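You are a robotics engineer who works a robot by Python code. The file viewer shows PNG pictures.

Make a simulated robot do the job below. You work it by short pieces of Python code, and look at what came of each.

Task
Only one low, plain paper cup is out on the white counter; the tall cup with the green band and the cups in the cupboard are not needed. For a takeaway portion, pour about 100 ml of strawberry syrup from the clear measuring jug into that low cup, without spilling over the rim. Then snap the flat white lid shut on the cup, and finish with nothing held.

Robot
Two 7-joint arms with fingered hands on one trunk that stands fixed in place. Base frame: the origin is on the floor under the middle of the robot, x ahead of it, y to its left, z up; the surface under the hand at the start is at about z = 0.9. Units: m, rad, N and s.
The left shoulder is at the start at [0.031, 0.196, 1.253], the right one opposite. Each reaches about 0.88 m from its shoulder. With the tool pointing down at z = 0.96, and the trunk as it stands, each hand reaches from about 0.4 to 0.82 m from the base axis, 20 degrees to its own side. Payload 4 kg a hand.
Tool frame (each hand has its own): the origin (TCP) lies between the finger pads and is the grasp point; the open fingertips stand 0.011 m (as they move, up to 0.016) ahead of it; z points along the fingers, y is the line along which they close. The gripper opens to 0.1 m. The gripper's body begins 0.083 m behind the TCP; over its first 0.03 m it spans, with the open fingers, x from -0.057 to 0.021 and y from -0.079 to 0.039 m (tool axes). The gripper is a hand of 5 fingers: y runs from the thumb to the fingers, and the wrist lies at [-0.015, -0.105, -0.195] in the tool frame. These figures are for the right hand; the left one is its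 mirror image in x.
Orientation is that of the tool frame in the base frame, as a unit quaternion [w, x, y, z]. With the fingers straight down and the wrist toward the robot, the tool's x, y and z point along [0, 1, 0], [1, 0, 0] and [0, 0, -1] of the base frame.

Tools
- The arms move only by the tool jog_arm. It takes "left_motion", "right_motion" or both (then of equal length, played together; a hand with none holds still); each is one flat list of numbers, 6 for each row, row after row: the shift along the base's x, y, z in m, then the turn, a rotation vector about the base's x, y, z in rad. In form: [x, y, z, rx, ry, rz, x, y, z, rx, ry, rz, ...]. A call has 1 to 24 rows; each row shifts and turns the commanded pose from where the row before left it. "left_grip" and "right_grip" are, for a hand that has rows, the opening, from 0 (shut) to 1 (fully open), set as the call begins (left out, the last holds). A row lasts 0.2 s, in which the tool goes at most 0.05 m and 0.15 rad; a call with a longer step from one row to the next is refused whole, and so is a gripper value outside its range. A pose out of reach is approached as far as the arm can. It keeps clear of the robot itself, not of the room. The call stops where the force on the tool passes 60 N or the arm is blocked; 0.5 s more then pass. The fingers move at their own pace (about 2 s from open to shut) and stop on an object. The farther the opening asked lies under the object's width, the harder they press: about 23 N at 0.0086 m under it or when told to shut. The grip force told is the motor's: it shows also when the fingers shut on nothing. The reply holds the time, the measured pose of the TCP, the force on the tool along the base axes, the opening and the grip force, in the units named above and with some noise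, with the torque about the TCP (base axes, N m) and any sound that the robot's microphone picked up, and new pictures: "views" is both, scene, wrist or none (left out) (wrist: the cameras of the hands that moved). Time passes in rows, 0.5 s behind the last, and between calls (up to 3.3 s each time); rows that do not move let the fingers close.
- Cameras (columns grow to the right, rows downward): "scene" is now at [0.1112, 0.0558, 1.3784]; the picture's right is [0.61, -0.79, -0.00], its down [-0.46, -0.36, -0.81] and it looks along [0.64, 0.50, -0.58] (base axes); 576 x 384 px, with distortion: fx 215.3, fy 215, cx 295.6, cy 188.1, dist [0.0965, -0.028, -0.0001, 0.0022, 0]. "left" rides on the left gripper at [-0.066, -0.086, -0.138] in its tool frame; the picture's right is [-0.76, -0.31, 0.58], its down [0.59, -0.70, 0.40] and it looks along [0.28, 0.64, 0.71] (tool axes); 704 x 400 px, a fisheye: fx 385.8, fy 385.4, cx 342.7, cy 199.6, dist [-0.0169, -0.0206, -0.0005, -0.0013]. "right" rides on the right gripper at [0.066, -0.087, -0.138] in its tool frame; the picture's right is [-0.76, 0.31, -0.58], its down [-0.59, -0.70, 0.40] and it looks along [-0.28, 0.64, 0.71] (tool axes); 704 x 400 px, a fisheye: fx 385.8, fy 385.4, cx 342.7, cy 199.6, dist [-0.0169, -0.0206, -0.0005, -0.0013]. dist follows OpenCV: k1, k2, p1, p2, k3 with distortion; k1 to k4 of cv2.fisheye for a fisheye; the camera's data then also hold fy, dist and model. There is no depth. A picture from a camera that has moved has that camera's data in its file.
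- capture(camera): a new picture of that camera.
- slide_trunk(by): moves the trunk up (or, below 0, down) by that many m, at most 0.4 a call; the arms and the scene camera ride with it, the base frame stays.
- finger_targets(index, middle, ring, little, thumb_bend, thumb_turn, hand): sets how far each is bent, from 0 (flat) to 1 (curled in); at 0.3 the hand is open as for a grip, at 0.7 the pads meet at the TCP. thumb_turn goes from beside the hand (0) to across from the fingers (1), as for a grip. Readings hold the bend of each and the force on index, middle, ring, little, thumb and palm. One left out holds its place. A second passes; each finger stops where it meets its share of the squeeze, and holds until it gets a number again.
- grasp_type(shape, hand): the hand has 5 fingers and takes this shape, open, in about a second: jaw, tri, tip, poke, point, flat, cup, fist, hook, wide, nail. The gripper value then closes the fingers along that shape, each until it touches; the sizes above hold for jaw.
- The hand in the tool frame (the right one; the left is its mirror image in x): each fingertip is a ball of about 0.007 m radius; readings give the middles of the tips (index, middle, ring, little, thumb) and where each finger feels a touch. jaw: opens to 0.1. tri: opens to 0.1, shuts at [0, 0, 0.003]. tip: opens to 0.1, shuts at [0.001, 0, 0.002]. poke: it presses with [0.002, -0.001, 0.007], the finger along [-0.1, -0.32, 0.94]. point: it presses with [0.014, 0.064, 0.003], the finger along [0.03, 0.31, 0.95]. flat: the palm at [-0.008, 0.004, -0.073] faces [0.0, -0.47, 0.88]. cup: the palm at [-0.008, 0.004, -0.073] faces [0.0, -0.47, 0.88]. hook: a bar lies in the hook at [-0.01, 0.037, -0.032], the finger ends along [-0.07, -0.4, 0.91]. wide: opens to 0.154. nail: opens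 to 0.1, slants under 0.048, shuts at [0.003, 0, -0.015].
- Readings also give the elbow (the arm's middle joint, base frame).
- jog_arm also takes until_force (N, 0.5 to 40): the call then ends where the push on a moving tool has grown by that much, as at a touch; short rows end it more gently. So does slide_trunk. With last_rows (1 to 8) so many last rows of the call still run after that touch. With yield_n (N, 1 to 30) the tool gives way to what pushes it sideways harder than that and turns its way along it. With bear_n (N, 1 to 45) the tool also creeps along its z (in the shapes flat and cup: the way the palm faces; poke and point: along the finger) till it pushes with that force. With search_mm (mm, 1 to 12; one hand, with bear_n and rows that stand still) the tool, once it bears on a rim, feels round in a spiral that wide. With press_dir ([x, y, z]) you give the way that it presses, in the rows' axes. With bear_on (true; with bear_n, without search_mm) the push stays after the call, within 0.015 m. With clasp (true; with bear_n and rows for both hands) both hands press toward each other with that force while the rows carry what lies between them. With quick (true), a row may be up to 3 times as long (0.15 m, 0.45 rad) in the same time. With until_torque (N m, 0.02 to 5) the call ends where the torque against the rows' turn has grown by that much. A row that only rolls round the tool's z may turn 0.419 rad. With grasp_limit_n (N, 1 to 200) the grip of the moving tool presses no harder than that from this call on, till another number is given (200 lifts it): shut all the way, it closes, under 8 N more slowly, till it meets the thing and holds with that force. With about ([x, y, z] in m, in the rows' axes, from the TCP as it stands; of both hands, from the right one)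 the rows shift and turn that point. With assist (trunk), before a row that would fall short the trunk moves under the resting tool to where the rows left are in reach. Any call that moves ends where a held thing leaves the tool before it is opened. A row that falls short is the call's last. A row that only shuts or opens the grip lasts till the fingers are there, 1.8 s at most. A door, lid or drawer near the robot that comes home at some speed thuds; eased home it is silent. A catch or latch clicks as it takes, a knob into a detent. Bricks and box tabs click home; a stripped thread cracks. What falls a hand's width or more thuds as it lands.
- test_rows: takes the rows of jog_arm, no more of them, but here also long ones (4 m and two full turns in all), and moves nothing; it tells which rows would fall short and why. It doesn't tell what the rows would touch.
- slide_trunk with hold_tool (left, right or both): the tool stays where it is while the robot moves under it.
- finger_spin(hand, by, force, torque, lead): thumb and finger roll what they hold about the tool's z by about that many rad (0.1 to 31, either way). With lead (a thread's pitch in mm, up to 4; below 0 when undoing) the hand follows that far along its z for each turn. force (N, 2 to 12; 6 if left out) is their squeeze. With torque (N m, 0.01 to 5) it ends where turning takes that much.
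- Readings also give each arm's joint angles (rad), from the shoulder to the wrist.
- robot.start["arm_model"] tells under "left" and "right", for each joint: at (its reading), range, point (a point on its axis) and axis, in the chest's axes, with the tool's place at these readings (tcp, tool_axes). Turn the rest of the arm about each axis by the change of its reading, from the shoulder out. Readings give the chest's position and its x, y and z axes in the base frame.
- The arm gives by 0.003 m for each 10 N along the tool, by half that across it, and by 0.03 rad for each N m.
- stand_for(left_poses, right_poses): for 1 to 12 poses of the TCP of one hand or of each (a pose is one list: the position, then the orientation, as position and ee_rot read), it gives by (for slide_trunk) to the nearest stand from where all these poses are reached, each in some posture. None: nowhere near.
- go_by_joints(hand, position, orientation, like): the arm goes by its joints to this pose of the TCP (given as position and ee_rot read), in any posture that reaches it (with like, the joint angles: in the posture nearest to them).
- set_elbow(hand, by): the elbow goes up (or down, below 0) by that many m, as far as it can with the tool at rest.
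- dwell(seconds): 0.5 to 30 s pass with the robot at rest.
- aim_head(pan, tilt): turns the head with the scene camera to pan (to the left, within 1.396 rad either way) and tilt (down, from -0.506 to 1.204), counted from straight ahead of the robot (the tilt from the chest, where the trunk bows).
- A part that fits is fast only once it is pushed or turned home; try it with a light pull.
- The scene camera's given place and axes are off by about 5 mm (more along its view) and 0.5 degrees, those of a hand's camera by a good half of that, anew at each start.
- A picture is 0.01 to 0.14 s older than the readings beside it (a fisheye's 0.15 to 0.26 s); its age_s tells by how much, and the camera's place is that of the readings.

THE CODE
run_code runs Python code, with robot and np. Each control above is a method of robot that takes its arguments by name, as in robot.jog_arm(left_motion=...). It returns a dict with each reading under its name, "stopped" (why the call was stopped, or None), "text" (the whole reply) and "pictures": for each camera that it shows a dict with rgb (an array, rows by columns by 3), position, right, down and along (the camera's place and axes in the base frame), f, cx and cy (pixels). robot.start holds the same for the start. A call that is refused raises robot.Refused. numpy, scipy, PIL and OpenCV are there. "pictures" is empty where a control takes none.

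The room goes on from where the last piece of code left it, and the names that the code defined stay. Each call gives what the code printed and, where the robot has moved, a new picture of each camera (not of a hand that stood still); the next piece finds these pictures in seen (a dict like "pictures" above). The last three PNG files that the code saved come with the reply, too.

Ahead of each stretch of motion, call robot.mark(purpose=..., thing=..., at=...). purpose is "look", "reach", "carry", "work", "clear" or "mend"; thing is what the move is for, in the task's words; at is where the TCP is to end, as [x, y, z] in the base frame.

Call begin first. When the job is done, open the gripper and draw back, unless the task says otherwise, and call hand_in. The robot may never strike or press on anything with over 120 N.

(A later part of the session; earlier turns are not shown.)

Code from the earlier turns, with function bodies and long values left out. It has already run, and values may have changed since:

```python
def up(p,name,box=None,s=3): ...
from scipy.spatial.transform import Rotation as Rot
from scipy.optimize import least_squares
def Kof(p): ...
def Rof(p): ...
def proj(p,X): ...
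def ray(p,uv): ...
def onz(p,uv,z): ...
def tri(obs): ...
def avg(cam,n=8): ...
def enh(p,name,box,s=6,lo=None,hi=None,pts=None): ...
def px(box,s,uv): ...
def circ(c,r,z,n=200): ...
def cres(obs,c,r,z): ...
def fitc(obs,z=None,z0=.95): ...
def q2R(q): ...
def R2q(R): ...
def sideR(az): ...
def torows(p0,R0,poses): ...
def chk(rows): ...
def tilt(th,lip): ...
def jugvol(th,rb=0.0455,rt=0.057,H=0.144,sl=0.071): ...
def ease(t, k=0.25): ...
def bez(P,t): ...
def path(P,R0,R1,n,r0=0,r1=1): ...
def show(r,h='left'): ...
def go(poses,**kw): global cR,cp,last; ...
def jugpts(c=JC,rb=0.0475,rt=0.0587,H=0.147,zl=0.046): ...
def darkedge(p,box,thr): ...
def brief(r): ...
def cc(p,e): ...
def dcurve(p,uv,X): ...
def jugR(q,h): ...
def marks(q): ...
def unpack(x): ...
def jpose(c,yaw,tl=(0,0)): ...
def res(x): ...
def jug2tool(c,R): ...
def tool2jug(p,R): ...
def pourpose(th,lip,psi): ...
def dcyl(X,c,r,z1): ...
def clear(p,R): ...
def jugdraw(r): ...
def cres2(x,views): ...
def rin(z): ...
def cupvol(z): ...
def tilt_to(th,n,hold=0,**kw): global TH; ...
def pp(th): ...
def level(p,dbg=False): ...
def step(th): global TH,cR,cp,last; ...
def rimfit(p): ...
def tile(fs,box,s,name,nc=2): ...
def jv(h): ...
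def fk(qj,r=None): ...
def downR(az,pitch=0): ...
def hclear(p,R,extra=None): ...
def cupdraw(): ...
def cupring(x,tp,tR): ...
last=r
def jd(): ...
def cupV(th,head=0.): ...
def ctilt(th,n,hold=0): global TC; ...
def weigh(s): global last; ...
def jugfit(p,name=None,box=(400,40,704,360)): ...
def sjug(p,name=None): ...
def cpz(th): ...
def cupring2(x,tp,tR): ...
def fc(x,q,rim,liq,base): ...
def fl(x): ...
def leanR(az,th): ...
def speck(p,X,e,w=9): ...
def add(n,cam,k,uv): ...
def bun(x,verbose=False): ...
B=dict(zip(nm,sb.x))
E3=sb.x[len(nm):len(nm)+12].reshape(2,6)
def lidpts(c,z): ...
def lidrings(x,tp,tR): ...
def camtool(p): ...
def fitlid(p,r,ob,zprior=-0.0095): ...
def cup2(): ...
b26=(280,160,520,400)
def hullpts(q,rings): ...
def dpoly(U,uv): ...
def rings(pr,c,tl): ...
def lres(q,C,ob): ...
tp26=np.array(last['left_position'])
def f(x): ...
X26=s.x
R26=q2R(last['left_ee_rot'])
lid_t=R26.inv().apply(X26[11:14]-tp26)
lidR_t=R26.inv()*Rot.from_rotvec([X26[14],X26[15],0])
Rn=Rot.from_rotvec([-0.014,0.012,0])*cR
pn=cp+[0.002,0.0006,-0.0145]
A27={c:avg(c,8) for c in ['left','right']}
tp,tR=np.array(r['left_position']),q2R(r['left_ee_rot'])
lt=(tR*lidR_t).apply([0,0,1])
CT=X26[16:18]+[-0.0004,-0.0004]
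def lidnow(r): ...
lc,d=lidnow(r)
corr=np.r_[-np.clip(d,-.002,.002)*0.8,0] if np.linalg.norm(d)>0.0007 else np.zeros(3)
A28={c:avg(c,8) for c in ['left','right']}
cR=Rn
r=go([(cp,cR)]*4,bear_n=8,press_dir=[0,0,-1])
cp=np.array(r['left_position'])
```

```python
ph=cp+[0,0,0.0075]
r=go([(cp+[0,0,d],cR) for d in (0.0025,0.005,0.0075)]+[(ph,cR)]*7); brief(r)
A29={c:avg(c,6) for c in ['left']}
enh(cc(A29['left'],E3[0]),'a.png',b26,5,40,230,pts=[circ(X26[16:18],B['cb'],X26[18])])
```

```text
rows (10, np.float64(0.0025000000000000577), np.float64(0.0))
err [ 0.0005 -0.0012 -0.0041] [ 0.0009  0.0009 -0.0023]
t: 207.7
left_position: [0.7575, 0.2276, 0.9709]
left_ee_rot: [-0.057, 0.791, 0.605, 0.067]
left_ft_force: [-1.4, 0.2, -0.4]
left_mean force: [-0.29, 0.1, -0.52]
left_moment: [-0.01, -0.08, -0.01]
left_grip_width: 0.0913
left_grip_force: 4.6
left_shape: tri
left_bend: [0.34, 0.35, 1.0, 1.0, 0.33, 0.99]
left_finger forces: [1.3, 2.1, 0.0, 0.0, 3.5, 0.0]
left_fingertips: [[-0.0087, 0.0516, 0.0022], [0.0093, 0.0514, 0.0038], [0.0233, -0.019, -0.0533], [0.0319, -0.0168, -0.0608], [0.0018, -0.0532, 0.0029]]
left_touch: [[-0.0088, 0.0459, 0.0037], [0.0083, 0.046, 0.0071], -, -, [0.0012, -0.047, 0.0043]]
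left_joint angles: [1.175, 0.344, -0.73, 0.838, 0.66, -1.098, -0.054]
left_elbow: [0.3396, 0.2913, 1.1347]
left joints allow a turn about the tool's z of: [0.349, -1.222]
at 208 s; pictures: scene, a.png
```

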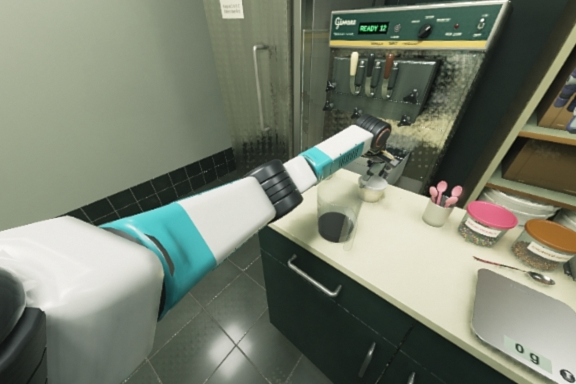

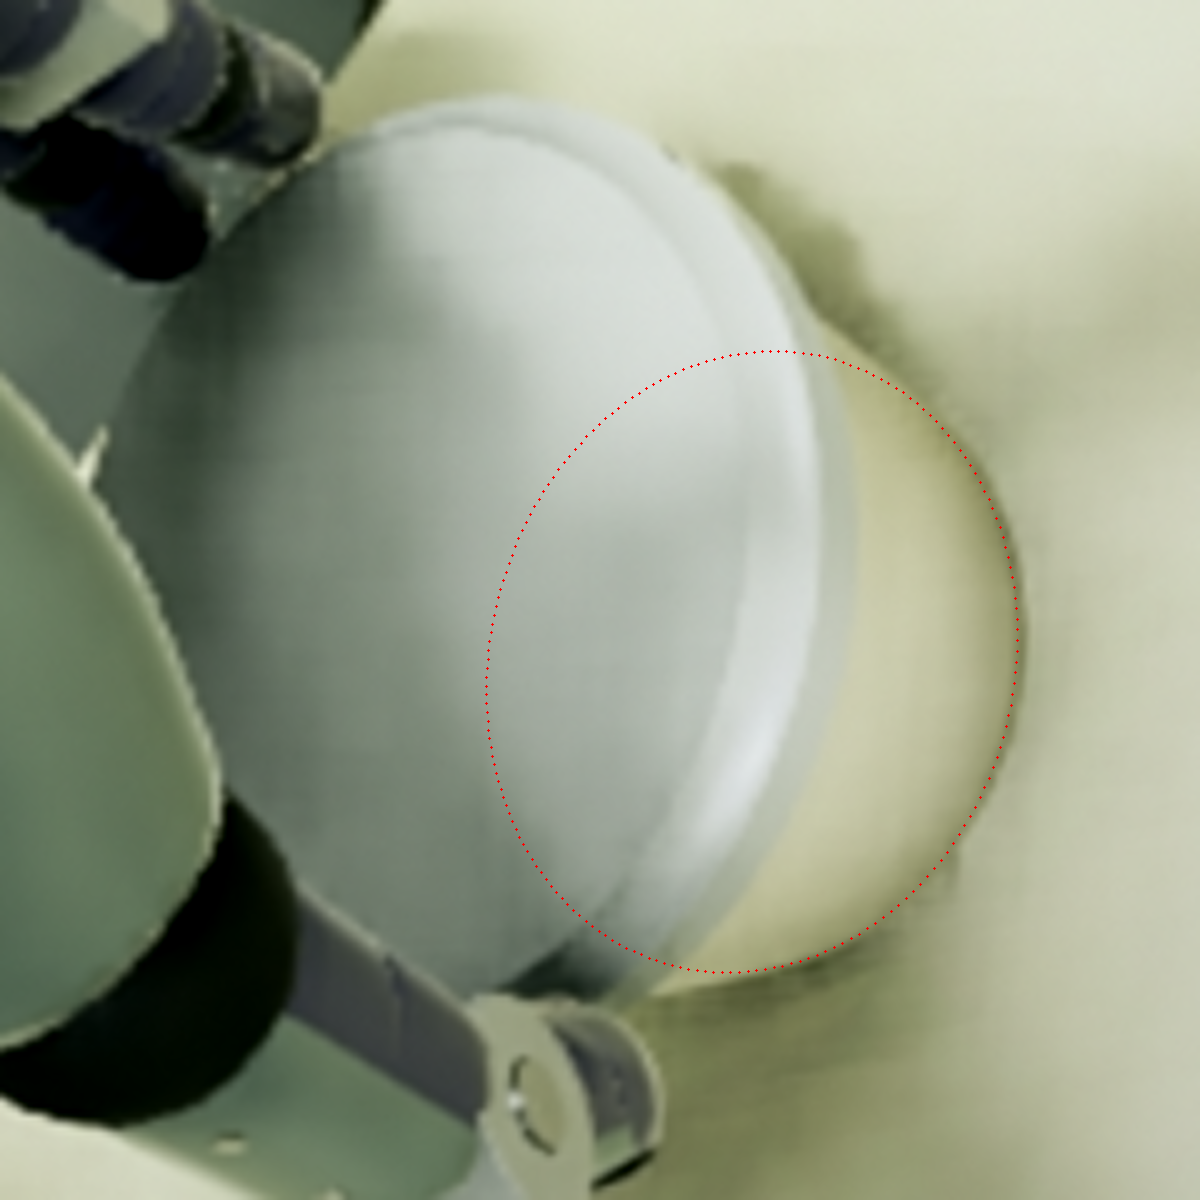

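```python
ph=cp+[0,0,0.004]
r=go([(cp+[0,0,0.002],cR)]+[(ph,cR)]*8); brief(r)
```

```text
rows (9, np.float64(0.0020000000000000018), np.float64(0.0))
err [ 0.0016 -0.0011 -0.0047] [ 0.0005 -0.0019 -0.0025]
t: 211.4
left_position: [0.7586, 0.2277, 0.9743]
left_ee_rot: [-0.056, 0.791, 0.605, 0.068]
left_ft_force: [-1.7, -0.8, 3.2]
left_mean force: [0.3, -0.28, 1.98]
left_moment: [-0.06, -0.05, 0.01]
left_grip_width: 0.0759
left_grip_force: 3.6
left_shape: tri
left_bend: [0.38, 0.39, 0.97, 0.99, 0.38, 0.99]
left_finger forces: [2.2, 0.4, 0.0, 0.1, 0.8, 0.1]
left_fingertips: [[-0.0074, 0.0463, 0.0018], [0.0087, 0.0459, 0.0035], [0.0226, -0.0178, -0.0471], [0.0313, -0.0169, -0.0536], [-0.0001, -0.0469, 0.0048]]
left_touch: [[-0.0086, 0.0471, 0.0078], [0.0036, 0.0491, 0.0112], -, -, [-0.001, -0.0437, 0.0103]]
left_joint angles: [1.18, 0.346, -0.728, 0.843, 0.661, -1.105, -0.054]
left_elbow: [0.3434, 0.2935, 1.1372]
left joints allow a turn about the tool's z of: [0.524, -1.222]
at 211 s; pictures: scene, left
```

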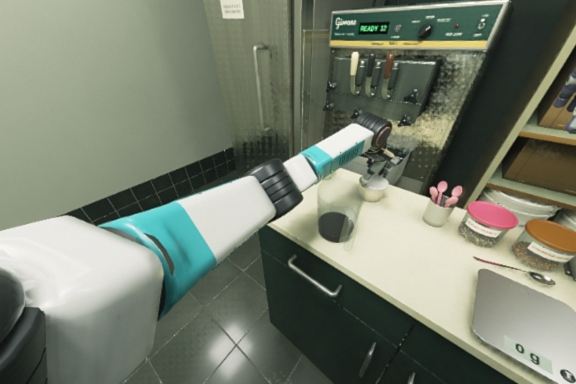

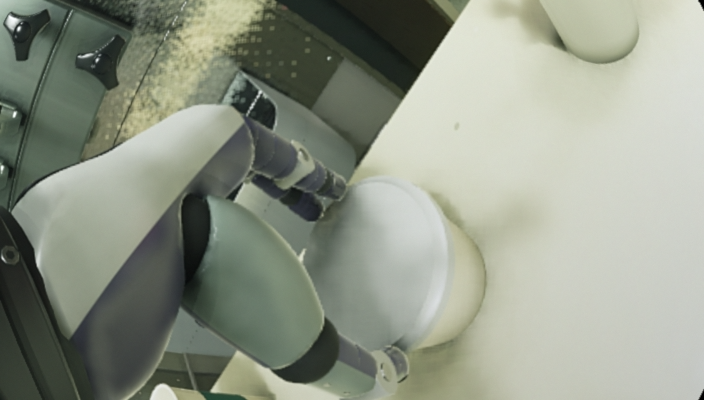

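```python
cp=np.array(last['left_position']); p1=cp+[0,0,0.055]
robot.mark(purpose='clear',thing='low paper cup with its lid',at=[float(v) for v in p1])
r=go(path([cp,p1],cR,cR,6),left_grip=1.0); brief(r)
A30={c:avg(c,8) for c in ['left','right','scene']}
b30=(340,180,540,380)
enh(A30['left'],'a.png',b30,6,40,230)
enh(A30['right'],'b.png',(20,70,140,180),9)
enh(A30['scene'],'c.png',(335,160,410,220),14)
```

```text
rows (6, np.float64(0.012222222222222356), np.float64(0.0))
err [-0.0005  0.0007  0.0007] [ 0.0009  0.0009 -0.0023]
t: 213.1
left_position: [0.7581, 0.2284, 1.03]
left_ee_rot: [-0.057, 0.791, 0.605, 0.067]
left_ft_force: [-0.1, 0.9, -0.4]
left_moment: [0.0, -0.03, -0.01]
left_grip_width: 0.0989
left_grip_force: 0.2
left_shape: tri
left_bend: [0.3, 0.3, 0.94, 0.96, 0.31, 0.98]
left_finger forces: [0.1, 0.0, 0.0, 0.1, 0.0, 0.0]
left_fingertips: [[-0.0095, 0.0549, 0.0002], [0.0094, 0.0566, 0.0051], [0.0243, -0.0153, -0.0404], [0.033, -0.0165, -0.0491], [0.0009, -0.0578, 0.0032]]
left_joint angles: [1.25, 0.354, -0.71, 0.883, 0.672, -1.213, -0.052]
left_elbow: [0.3463, 0.2964, 1.1562]
left joints allow a turn about the tool's z of: [0.524, -1.222]
at 213 s; pictures: scene, left, a.png, b.png, c.png
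```

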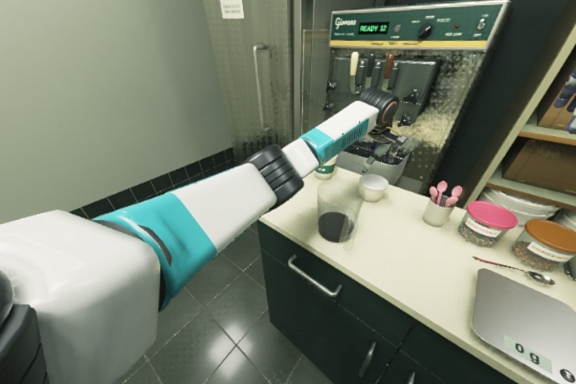

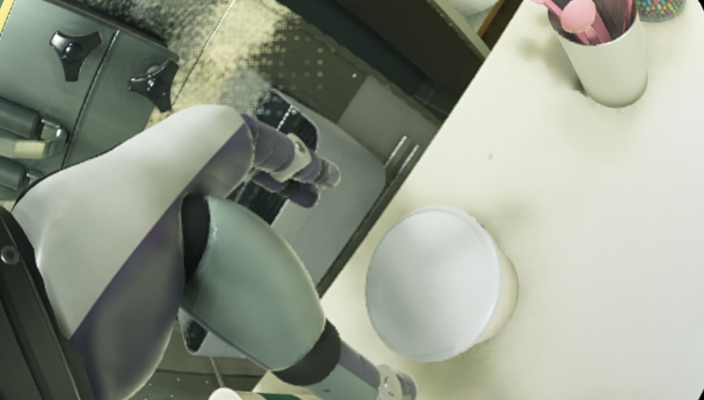

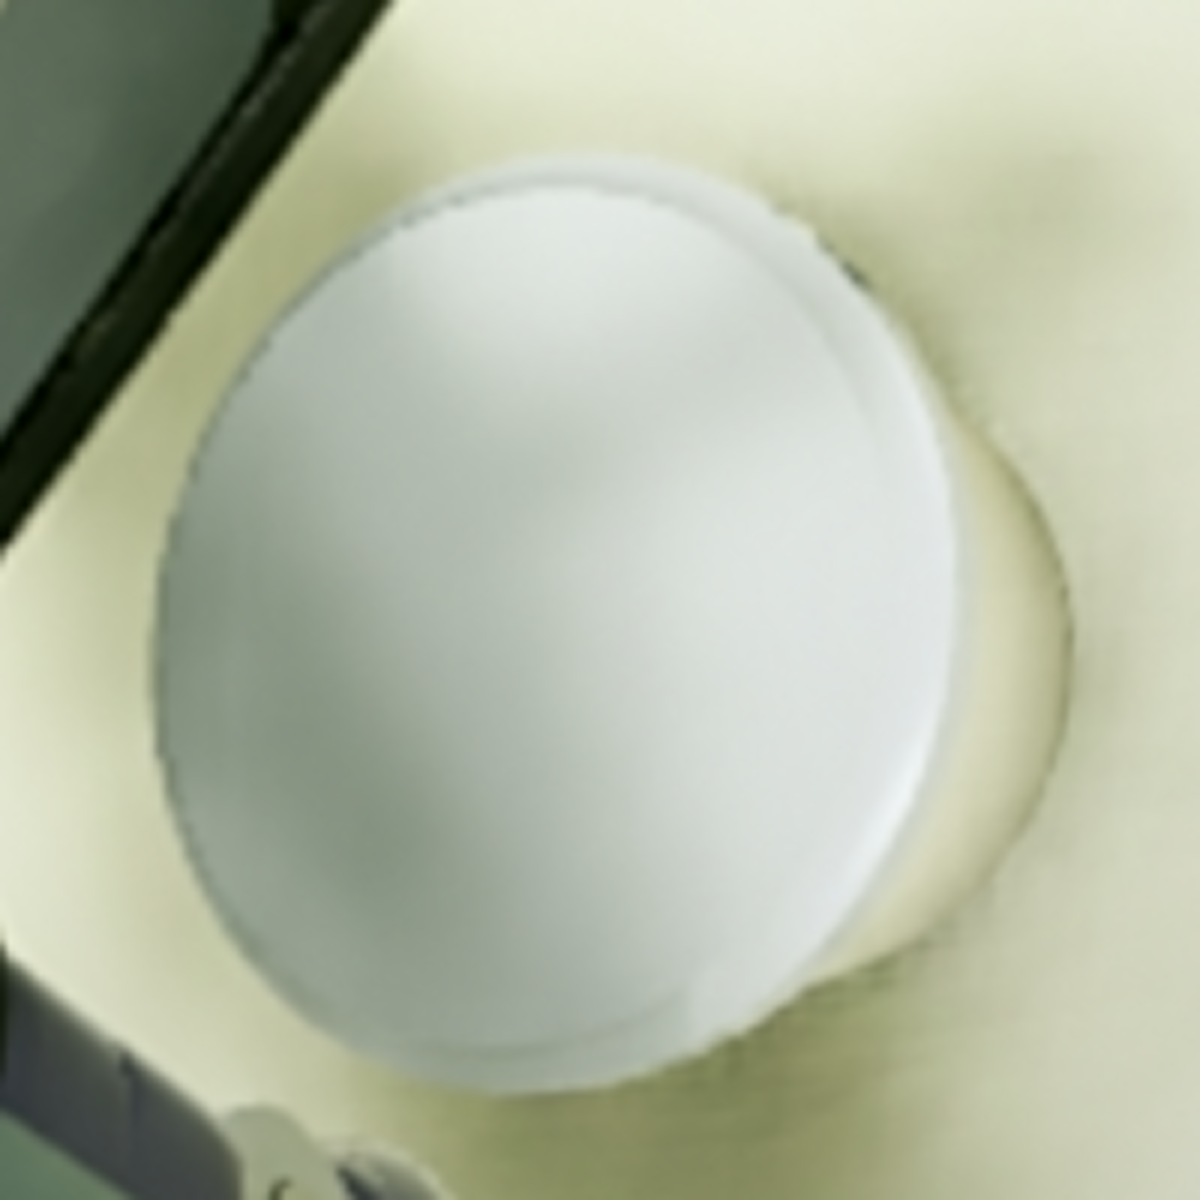

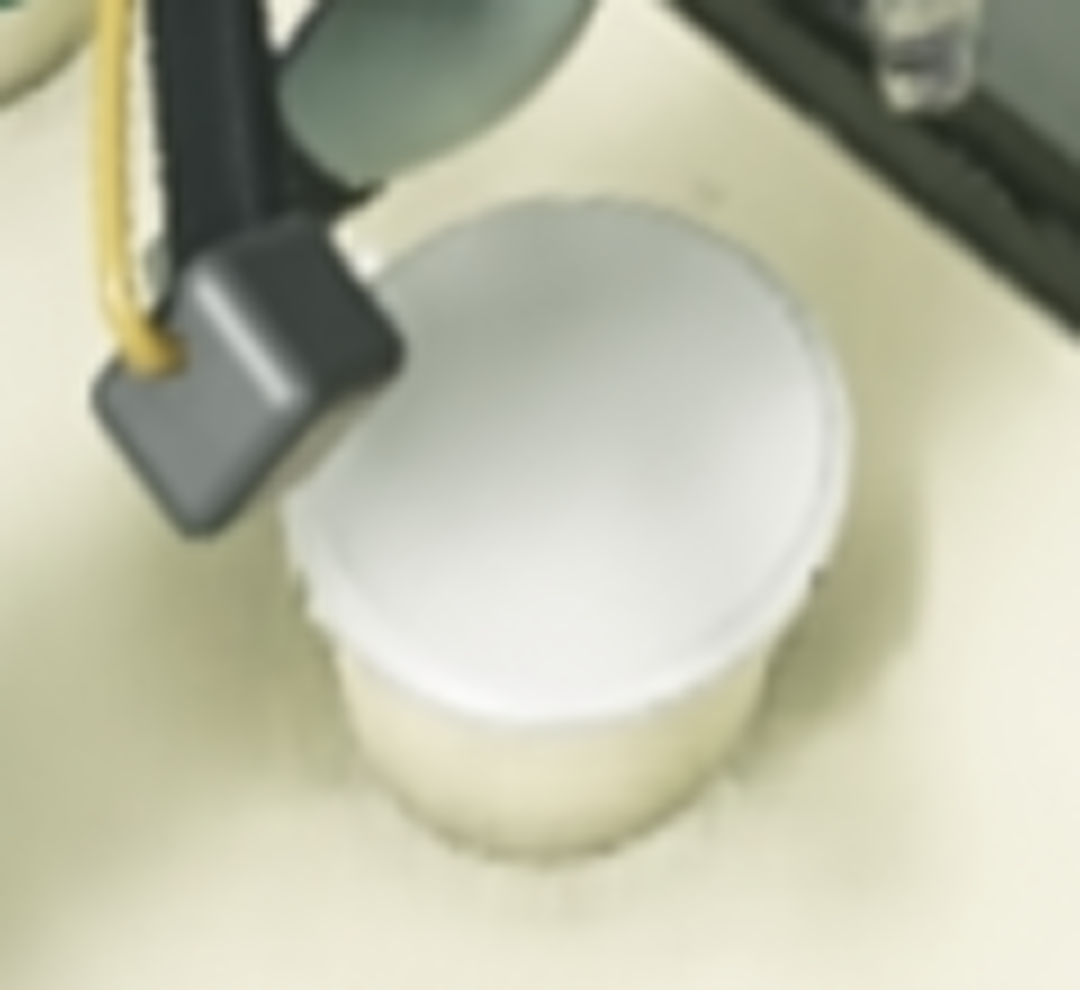

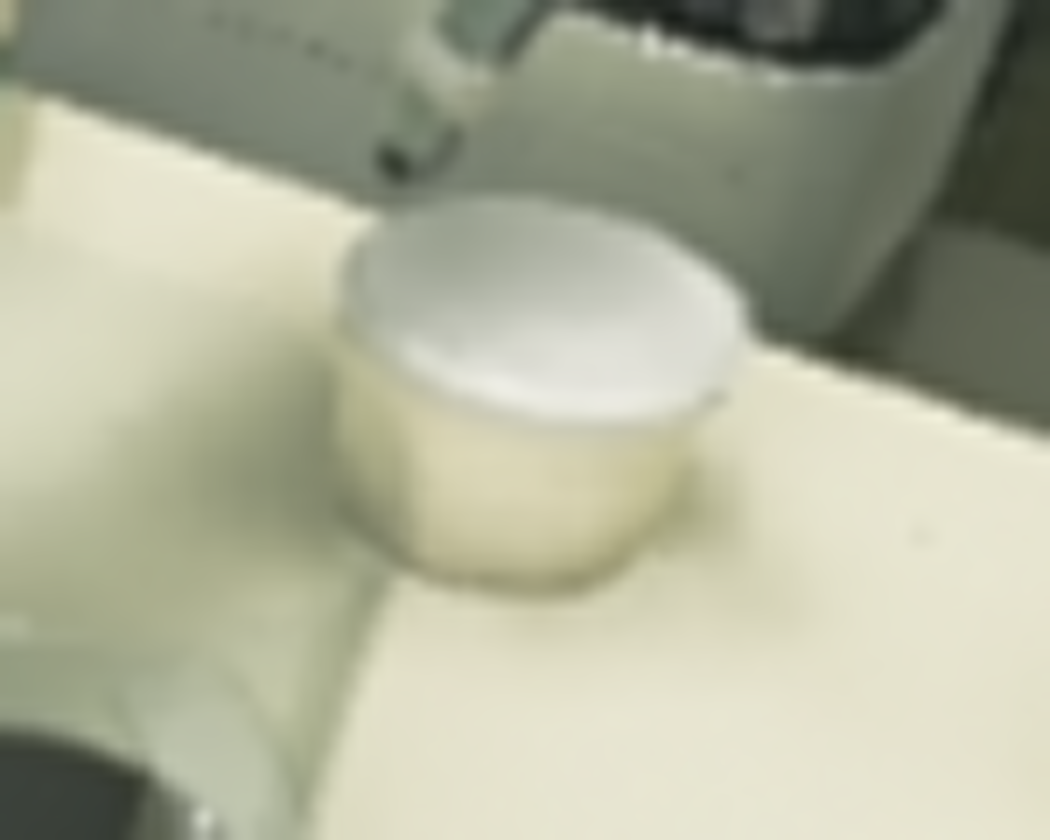

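```python
ob30=dict(top=px(b30,6,[(460,198),(560,180),(660,194),(750,243),(825,325),(875,430),(680,1000),(590,1040),(490,1052),(400,1040)]),
 sk=px(b30,6,[(935,450),(953,550),(950,660),(922,770),(875,865)]),
 sil=px(b30,6,[(152,660),(170,520),(225,395),(310,280),(420,195),(590,150),(700,168),(790,218),(880,305),(945,420),(976,560),(960,720),(905,855),(820,965),(700,1050),(530,1093),(390,1072),(280,995),(200,880),(162,760)]))
base30=px(b30,6,[(1005,460),(1055,550),(1073,650),(1060,740),(1020,825),(960,895)])
rb=(20,70,140,180)
ob30R=dict(sil=px(rb,9,[(285,490),(305,580),(370,665),(450,716),(540,731),(640,716),(740,660),(815,570),(850,460),(835,360),(770,268),(680,212),(580,196),(480,215),(400,262)]))
base30R=px(rb,9,[(410,815),(470,850),(550,863),(630,845),(690,805)])
def f(x):
    l=cc(A30['left'],E3[0]); q=cc(A30['right'],E3[1]); q['cx']+=x[9]*100; q['cy']+=x[10]*100
    C=rings(X26[:5]*x[8],x[:3],x[3:5]); bs_=circ(x[5:7],B['cb']-.0004,x[7])
    return np.r_[lres(l,C,ob30),lres(q,C,ob30R),dcurve(l,base30,bs_)/.9,dcurve(q,base30R,bs_)/.9,(x[7]-.9007)/.001,(x[8]-1)/.015,x[9]*50,x[10]*50]
s=least_squares(f,[.757,.229,.957,0,0,.757,.229,.9007,1,0,0],x_scale=.01,loss='soft_l1'); sd_=np.sqrt(np.diag(np.linalg.inv(s.jac.T@s.jac)))
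print(s.x,sd_,np.std(s.fun)); print('lid-cup',s.x[:2]-s.x[5:7],'skirt below rim top',s.x[7]+B['ch']+.0015-s.x[2],'tilt deg',np.degrees(s.x[3:5]))
```

```text
[ 0.7592  0.225   0.961  -0.0119  0.0052  0.7621  0.2264  0.9006  0.9956 -0.0038  0.0127] [0.0008 0.0005 0.0014 0.0076 0.0079 0.0006 0.0005 0.001  0.0074 0.0026 0.002 ] 0.590739488285695
lid-cup [-0.0028 -0.0013] skirt below rim top 0.0005838438076842811 tilt deg [-0.6811  0.2958]
at 213 s; pictures: none, as the robot has not moved
```

```python
pf=np.array([0.52,0.42,1.19])
poses=path([cp,cp+[-0.02,0.01,0.11],pf+[0.09,-0.07,0.0],pf],cR,downR(0),12)
print(np.min([hclear(p,R) for p,R in poses],0),chk(torows(cp,cR,poses)))
robot.mark(purpose='clear',thing='low paper cup with its lid',at=[float(v) for v in pf])
r=go(poses); brief(r)
A31={c:avg(c,8) for c in ['left','right','scene']}
print('jug',sjug(A31['scene']))
enh(A31['scene'],'a.png',(230,120,470,300),5)
enh(A31['left'],'b.png',(340,0,704,400),3)
enh(A31['right'],'c.png',(0,0,360,400),3)
```

```text
[0.1209 0.075  0.1134 0.1066] (12, np.float64(0.04444209610226776), np.float64(0.03506194041967532))
rows (12, np.float64(0.04444209610226776), np.float64(0.03506194041967532))
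err [-0.0016  0.0017  0.0013] [ 0.0028 -0.0085  0.    ]
t: 215.9
left_position: [0.5184, 0.4217, 1.1913]
left_ee_rot: [0.002, 0.707, 0.707, 0.004]
left_ft_force: [0.1, 0.3, -0.4]
left_moment: [0.0, -0.01, 0.0]
left_grip_width: 0.0989
left_grip_force: 0.0
left_shape: tri
left_bend: [0.3, 0.3, 0.94, 0.96, 0.31, 0.98]
left_finger forces: [0.0, 0.0, 0.0, 0.1, 0.0, 0.1]
left_fingertips: [[-0.0092, 0.0554, -0.0002], [0.0094, 0.0566, 0.0051], [0.0243, -0.0153, -0.0404], [0.033, -0.0165, -0.0491], [0.0009, -0.0578, 0.0032]]
left_joint angles: [0.944, 1.068, -0.216, 1.756, 1.101, -1.719, 0.267]
left_elbow: [0.1847, 0.497, 1.169]
left joints allow a turn about the tool's z of: [1.571, -2.618]
jug (array([0.5364, 0.2404, 0.0313]), np.float64(203.8), np.float64(0.07))
at 216 s; pictures: scene, left, a.png, b.png, c.png
```

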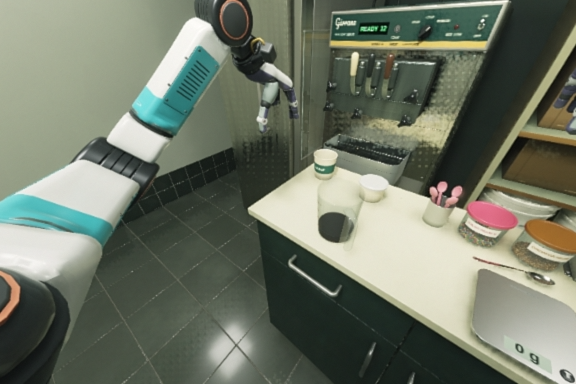

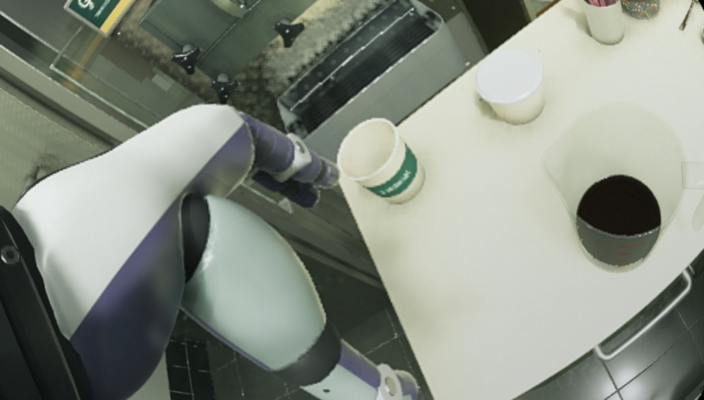

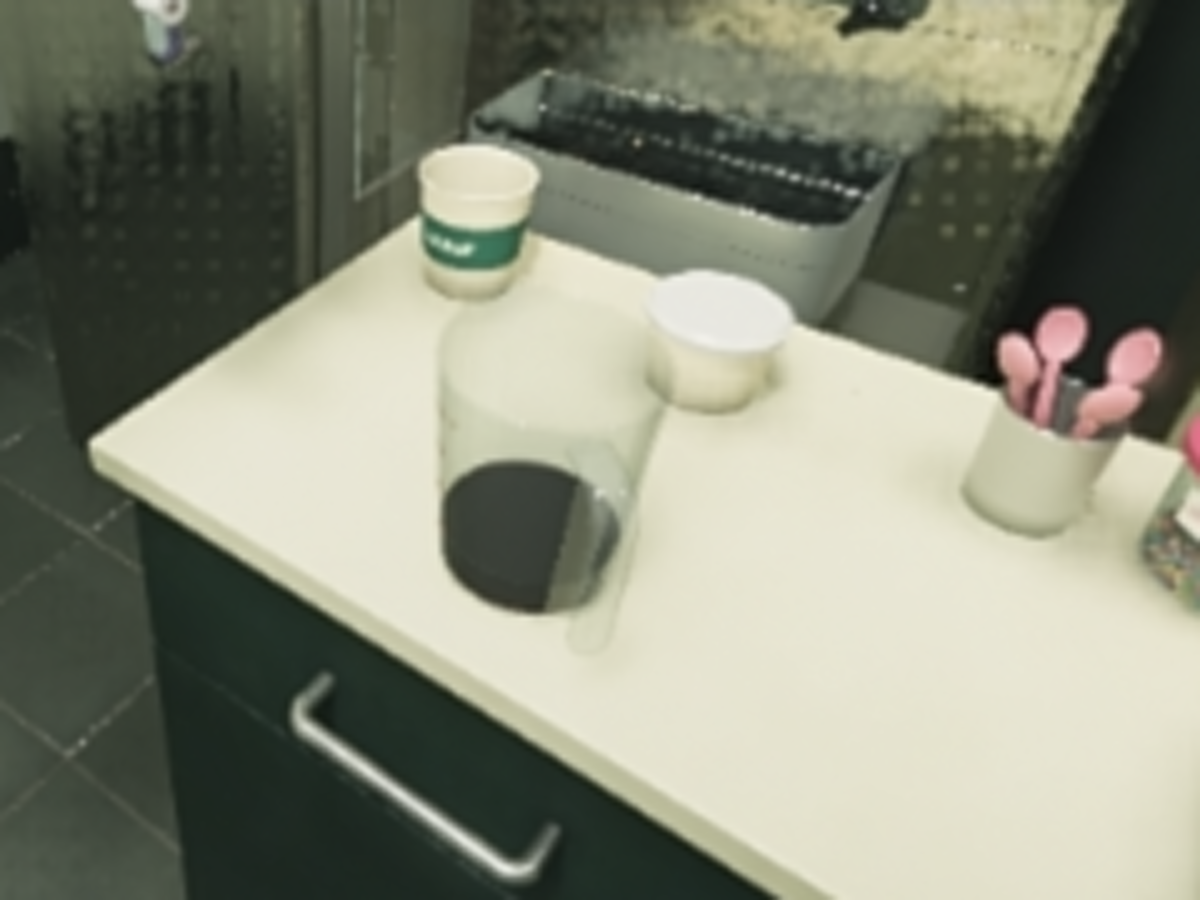

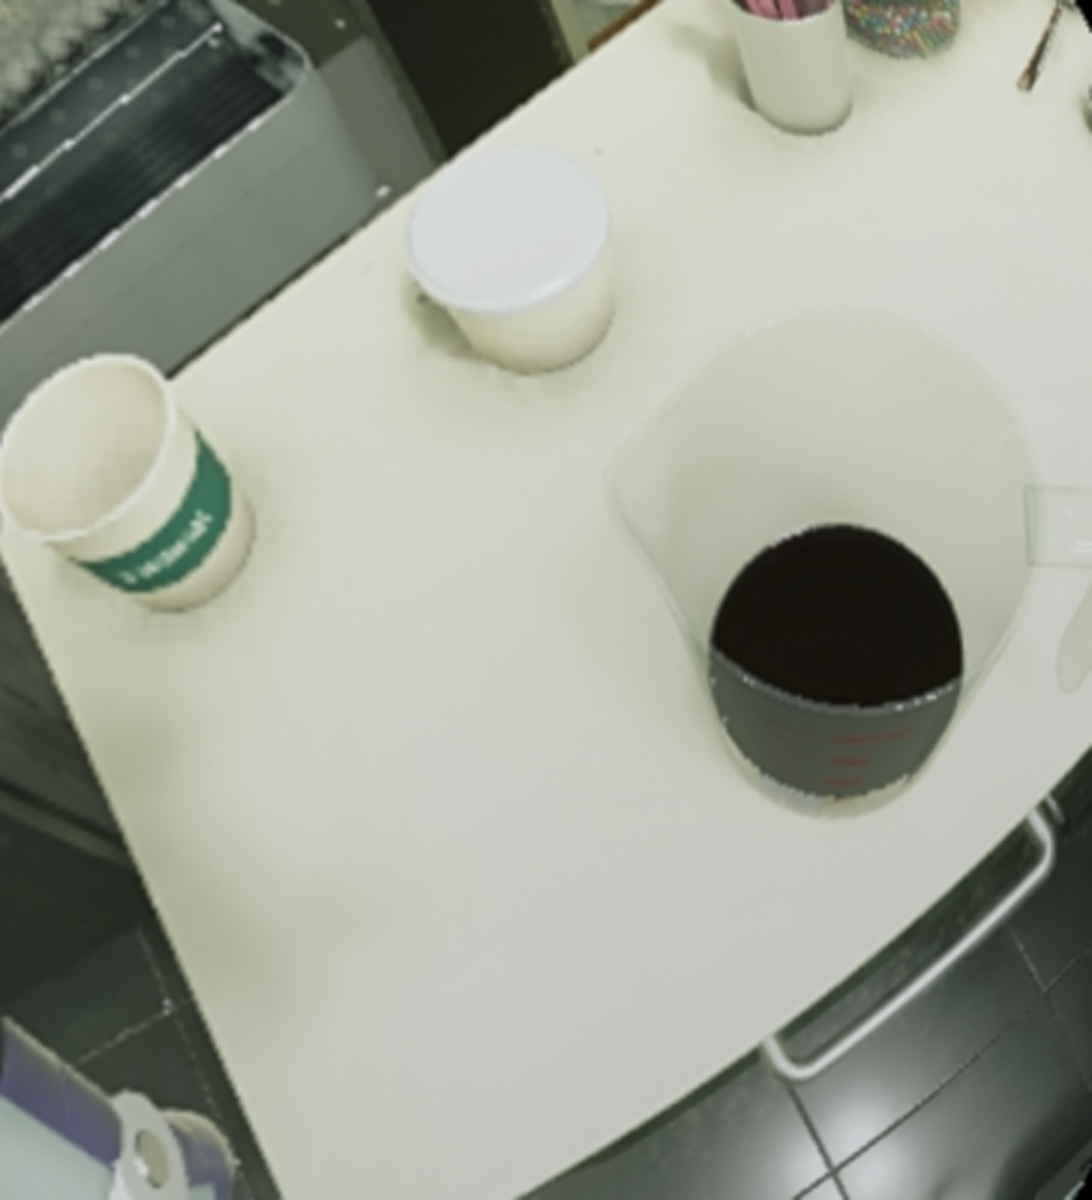

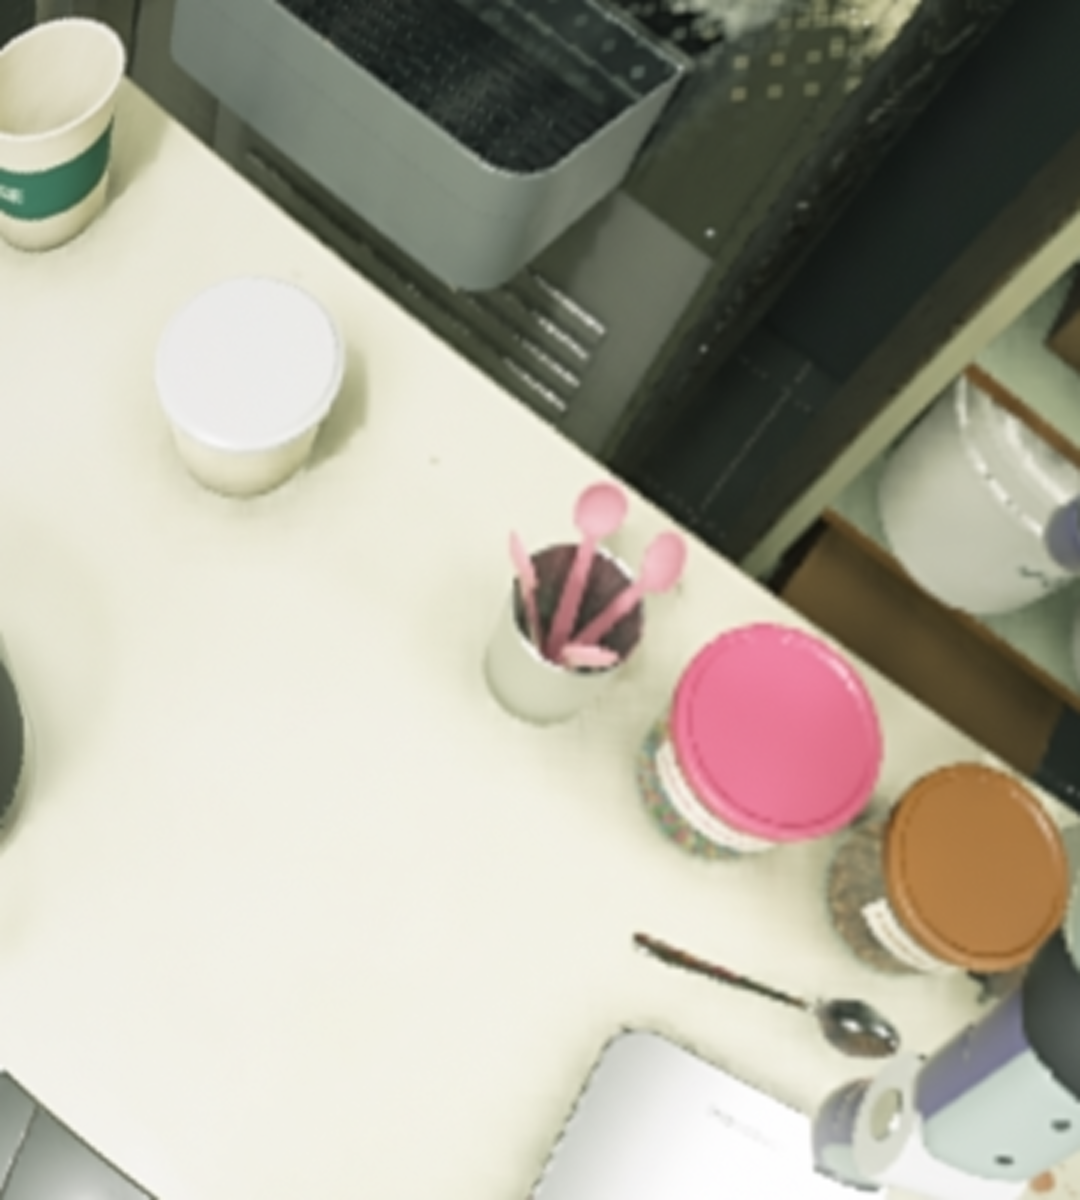

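Request:
hand_in()

```text
Handed in.
```

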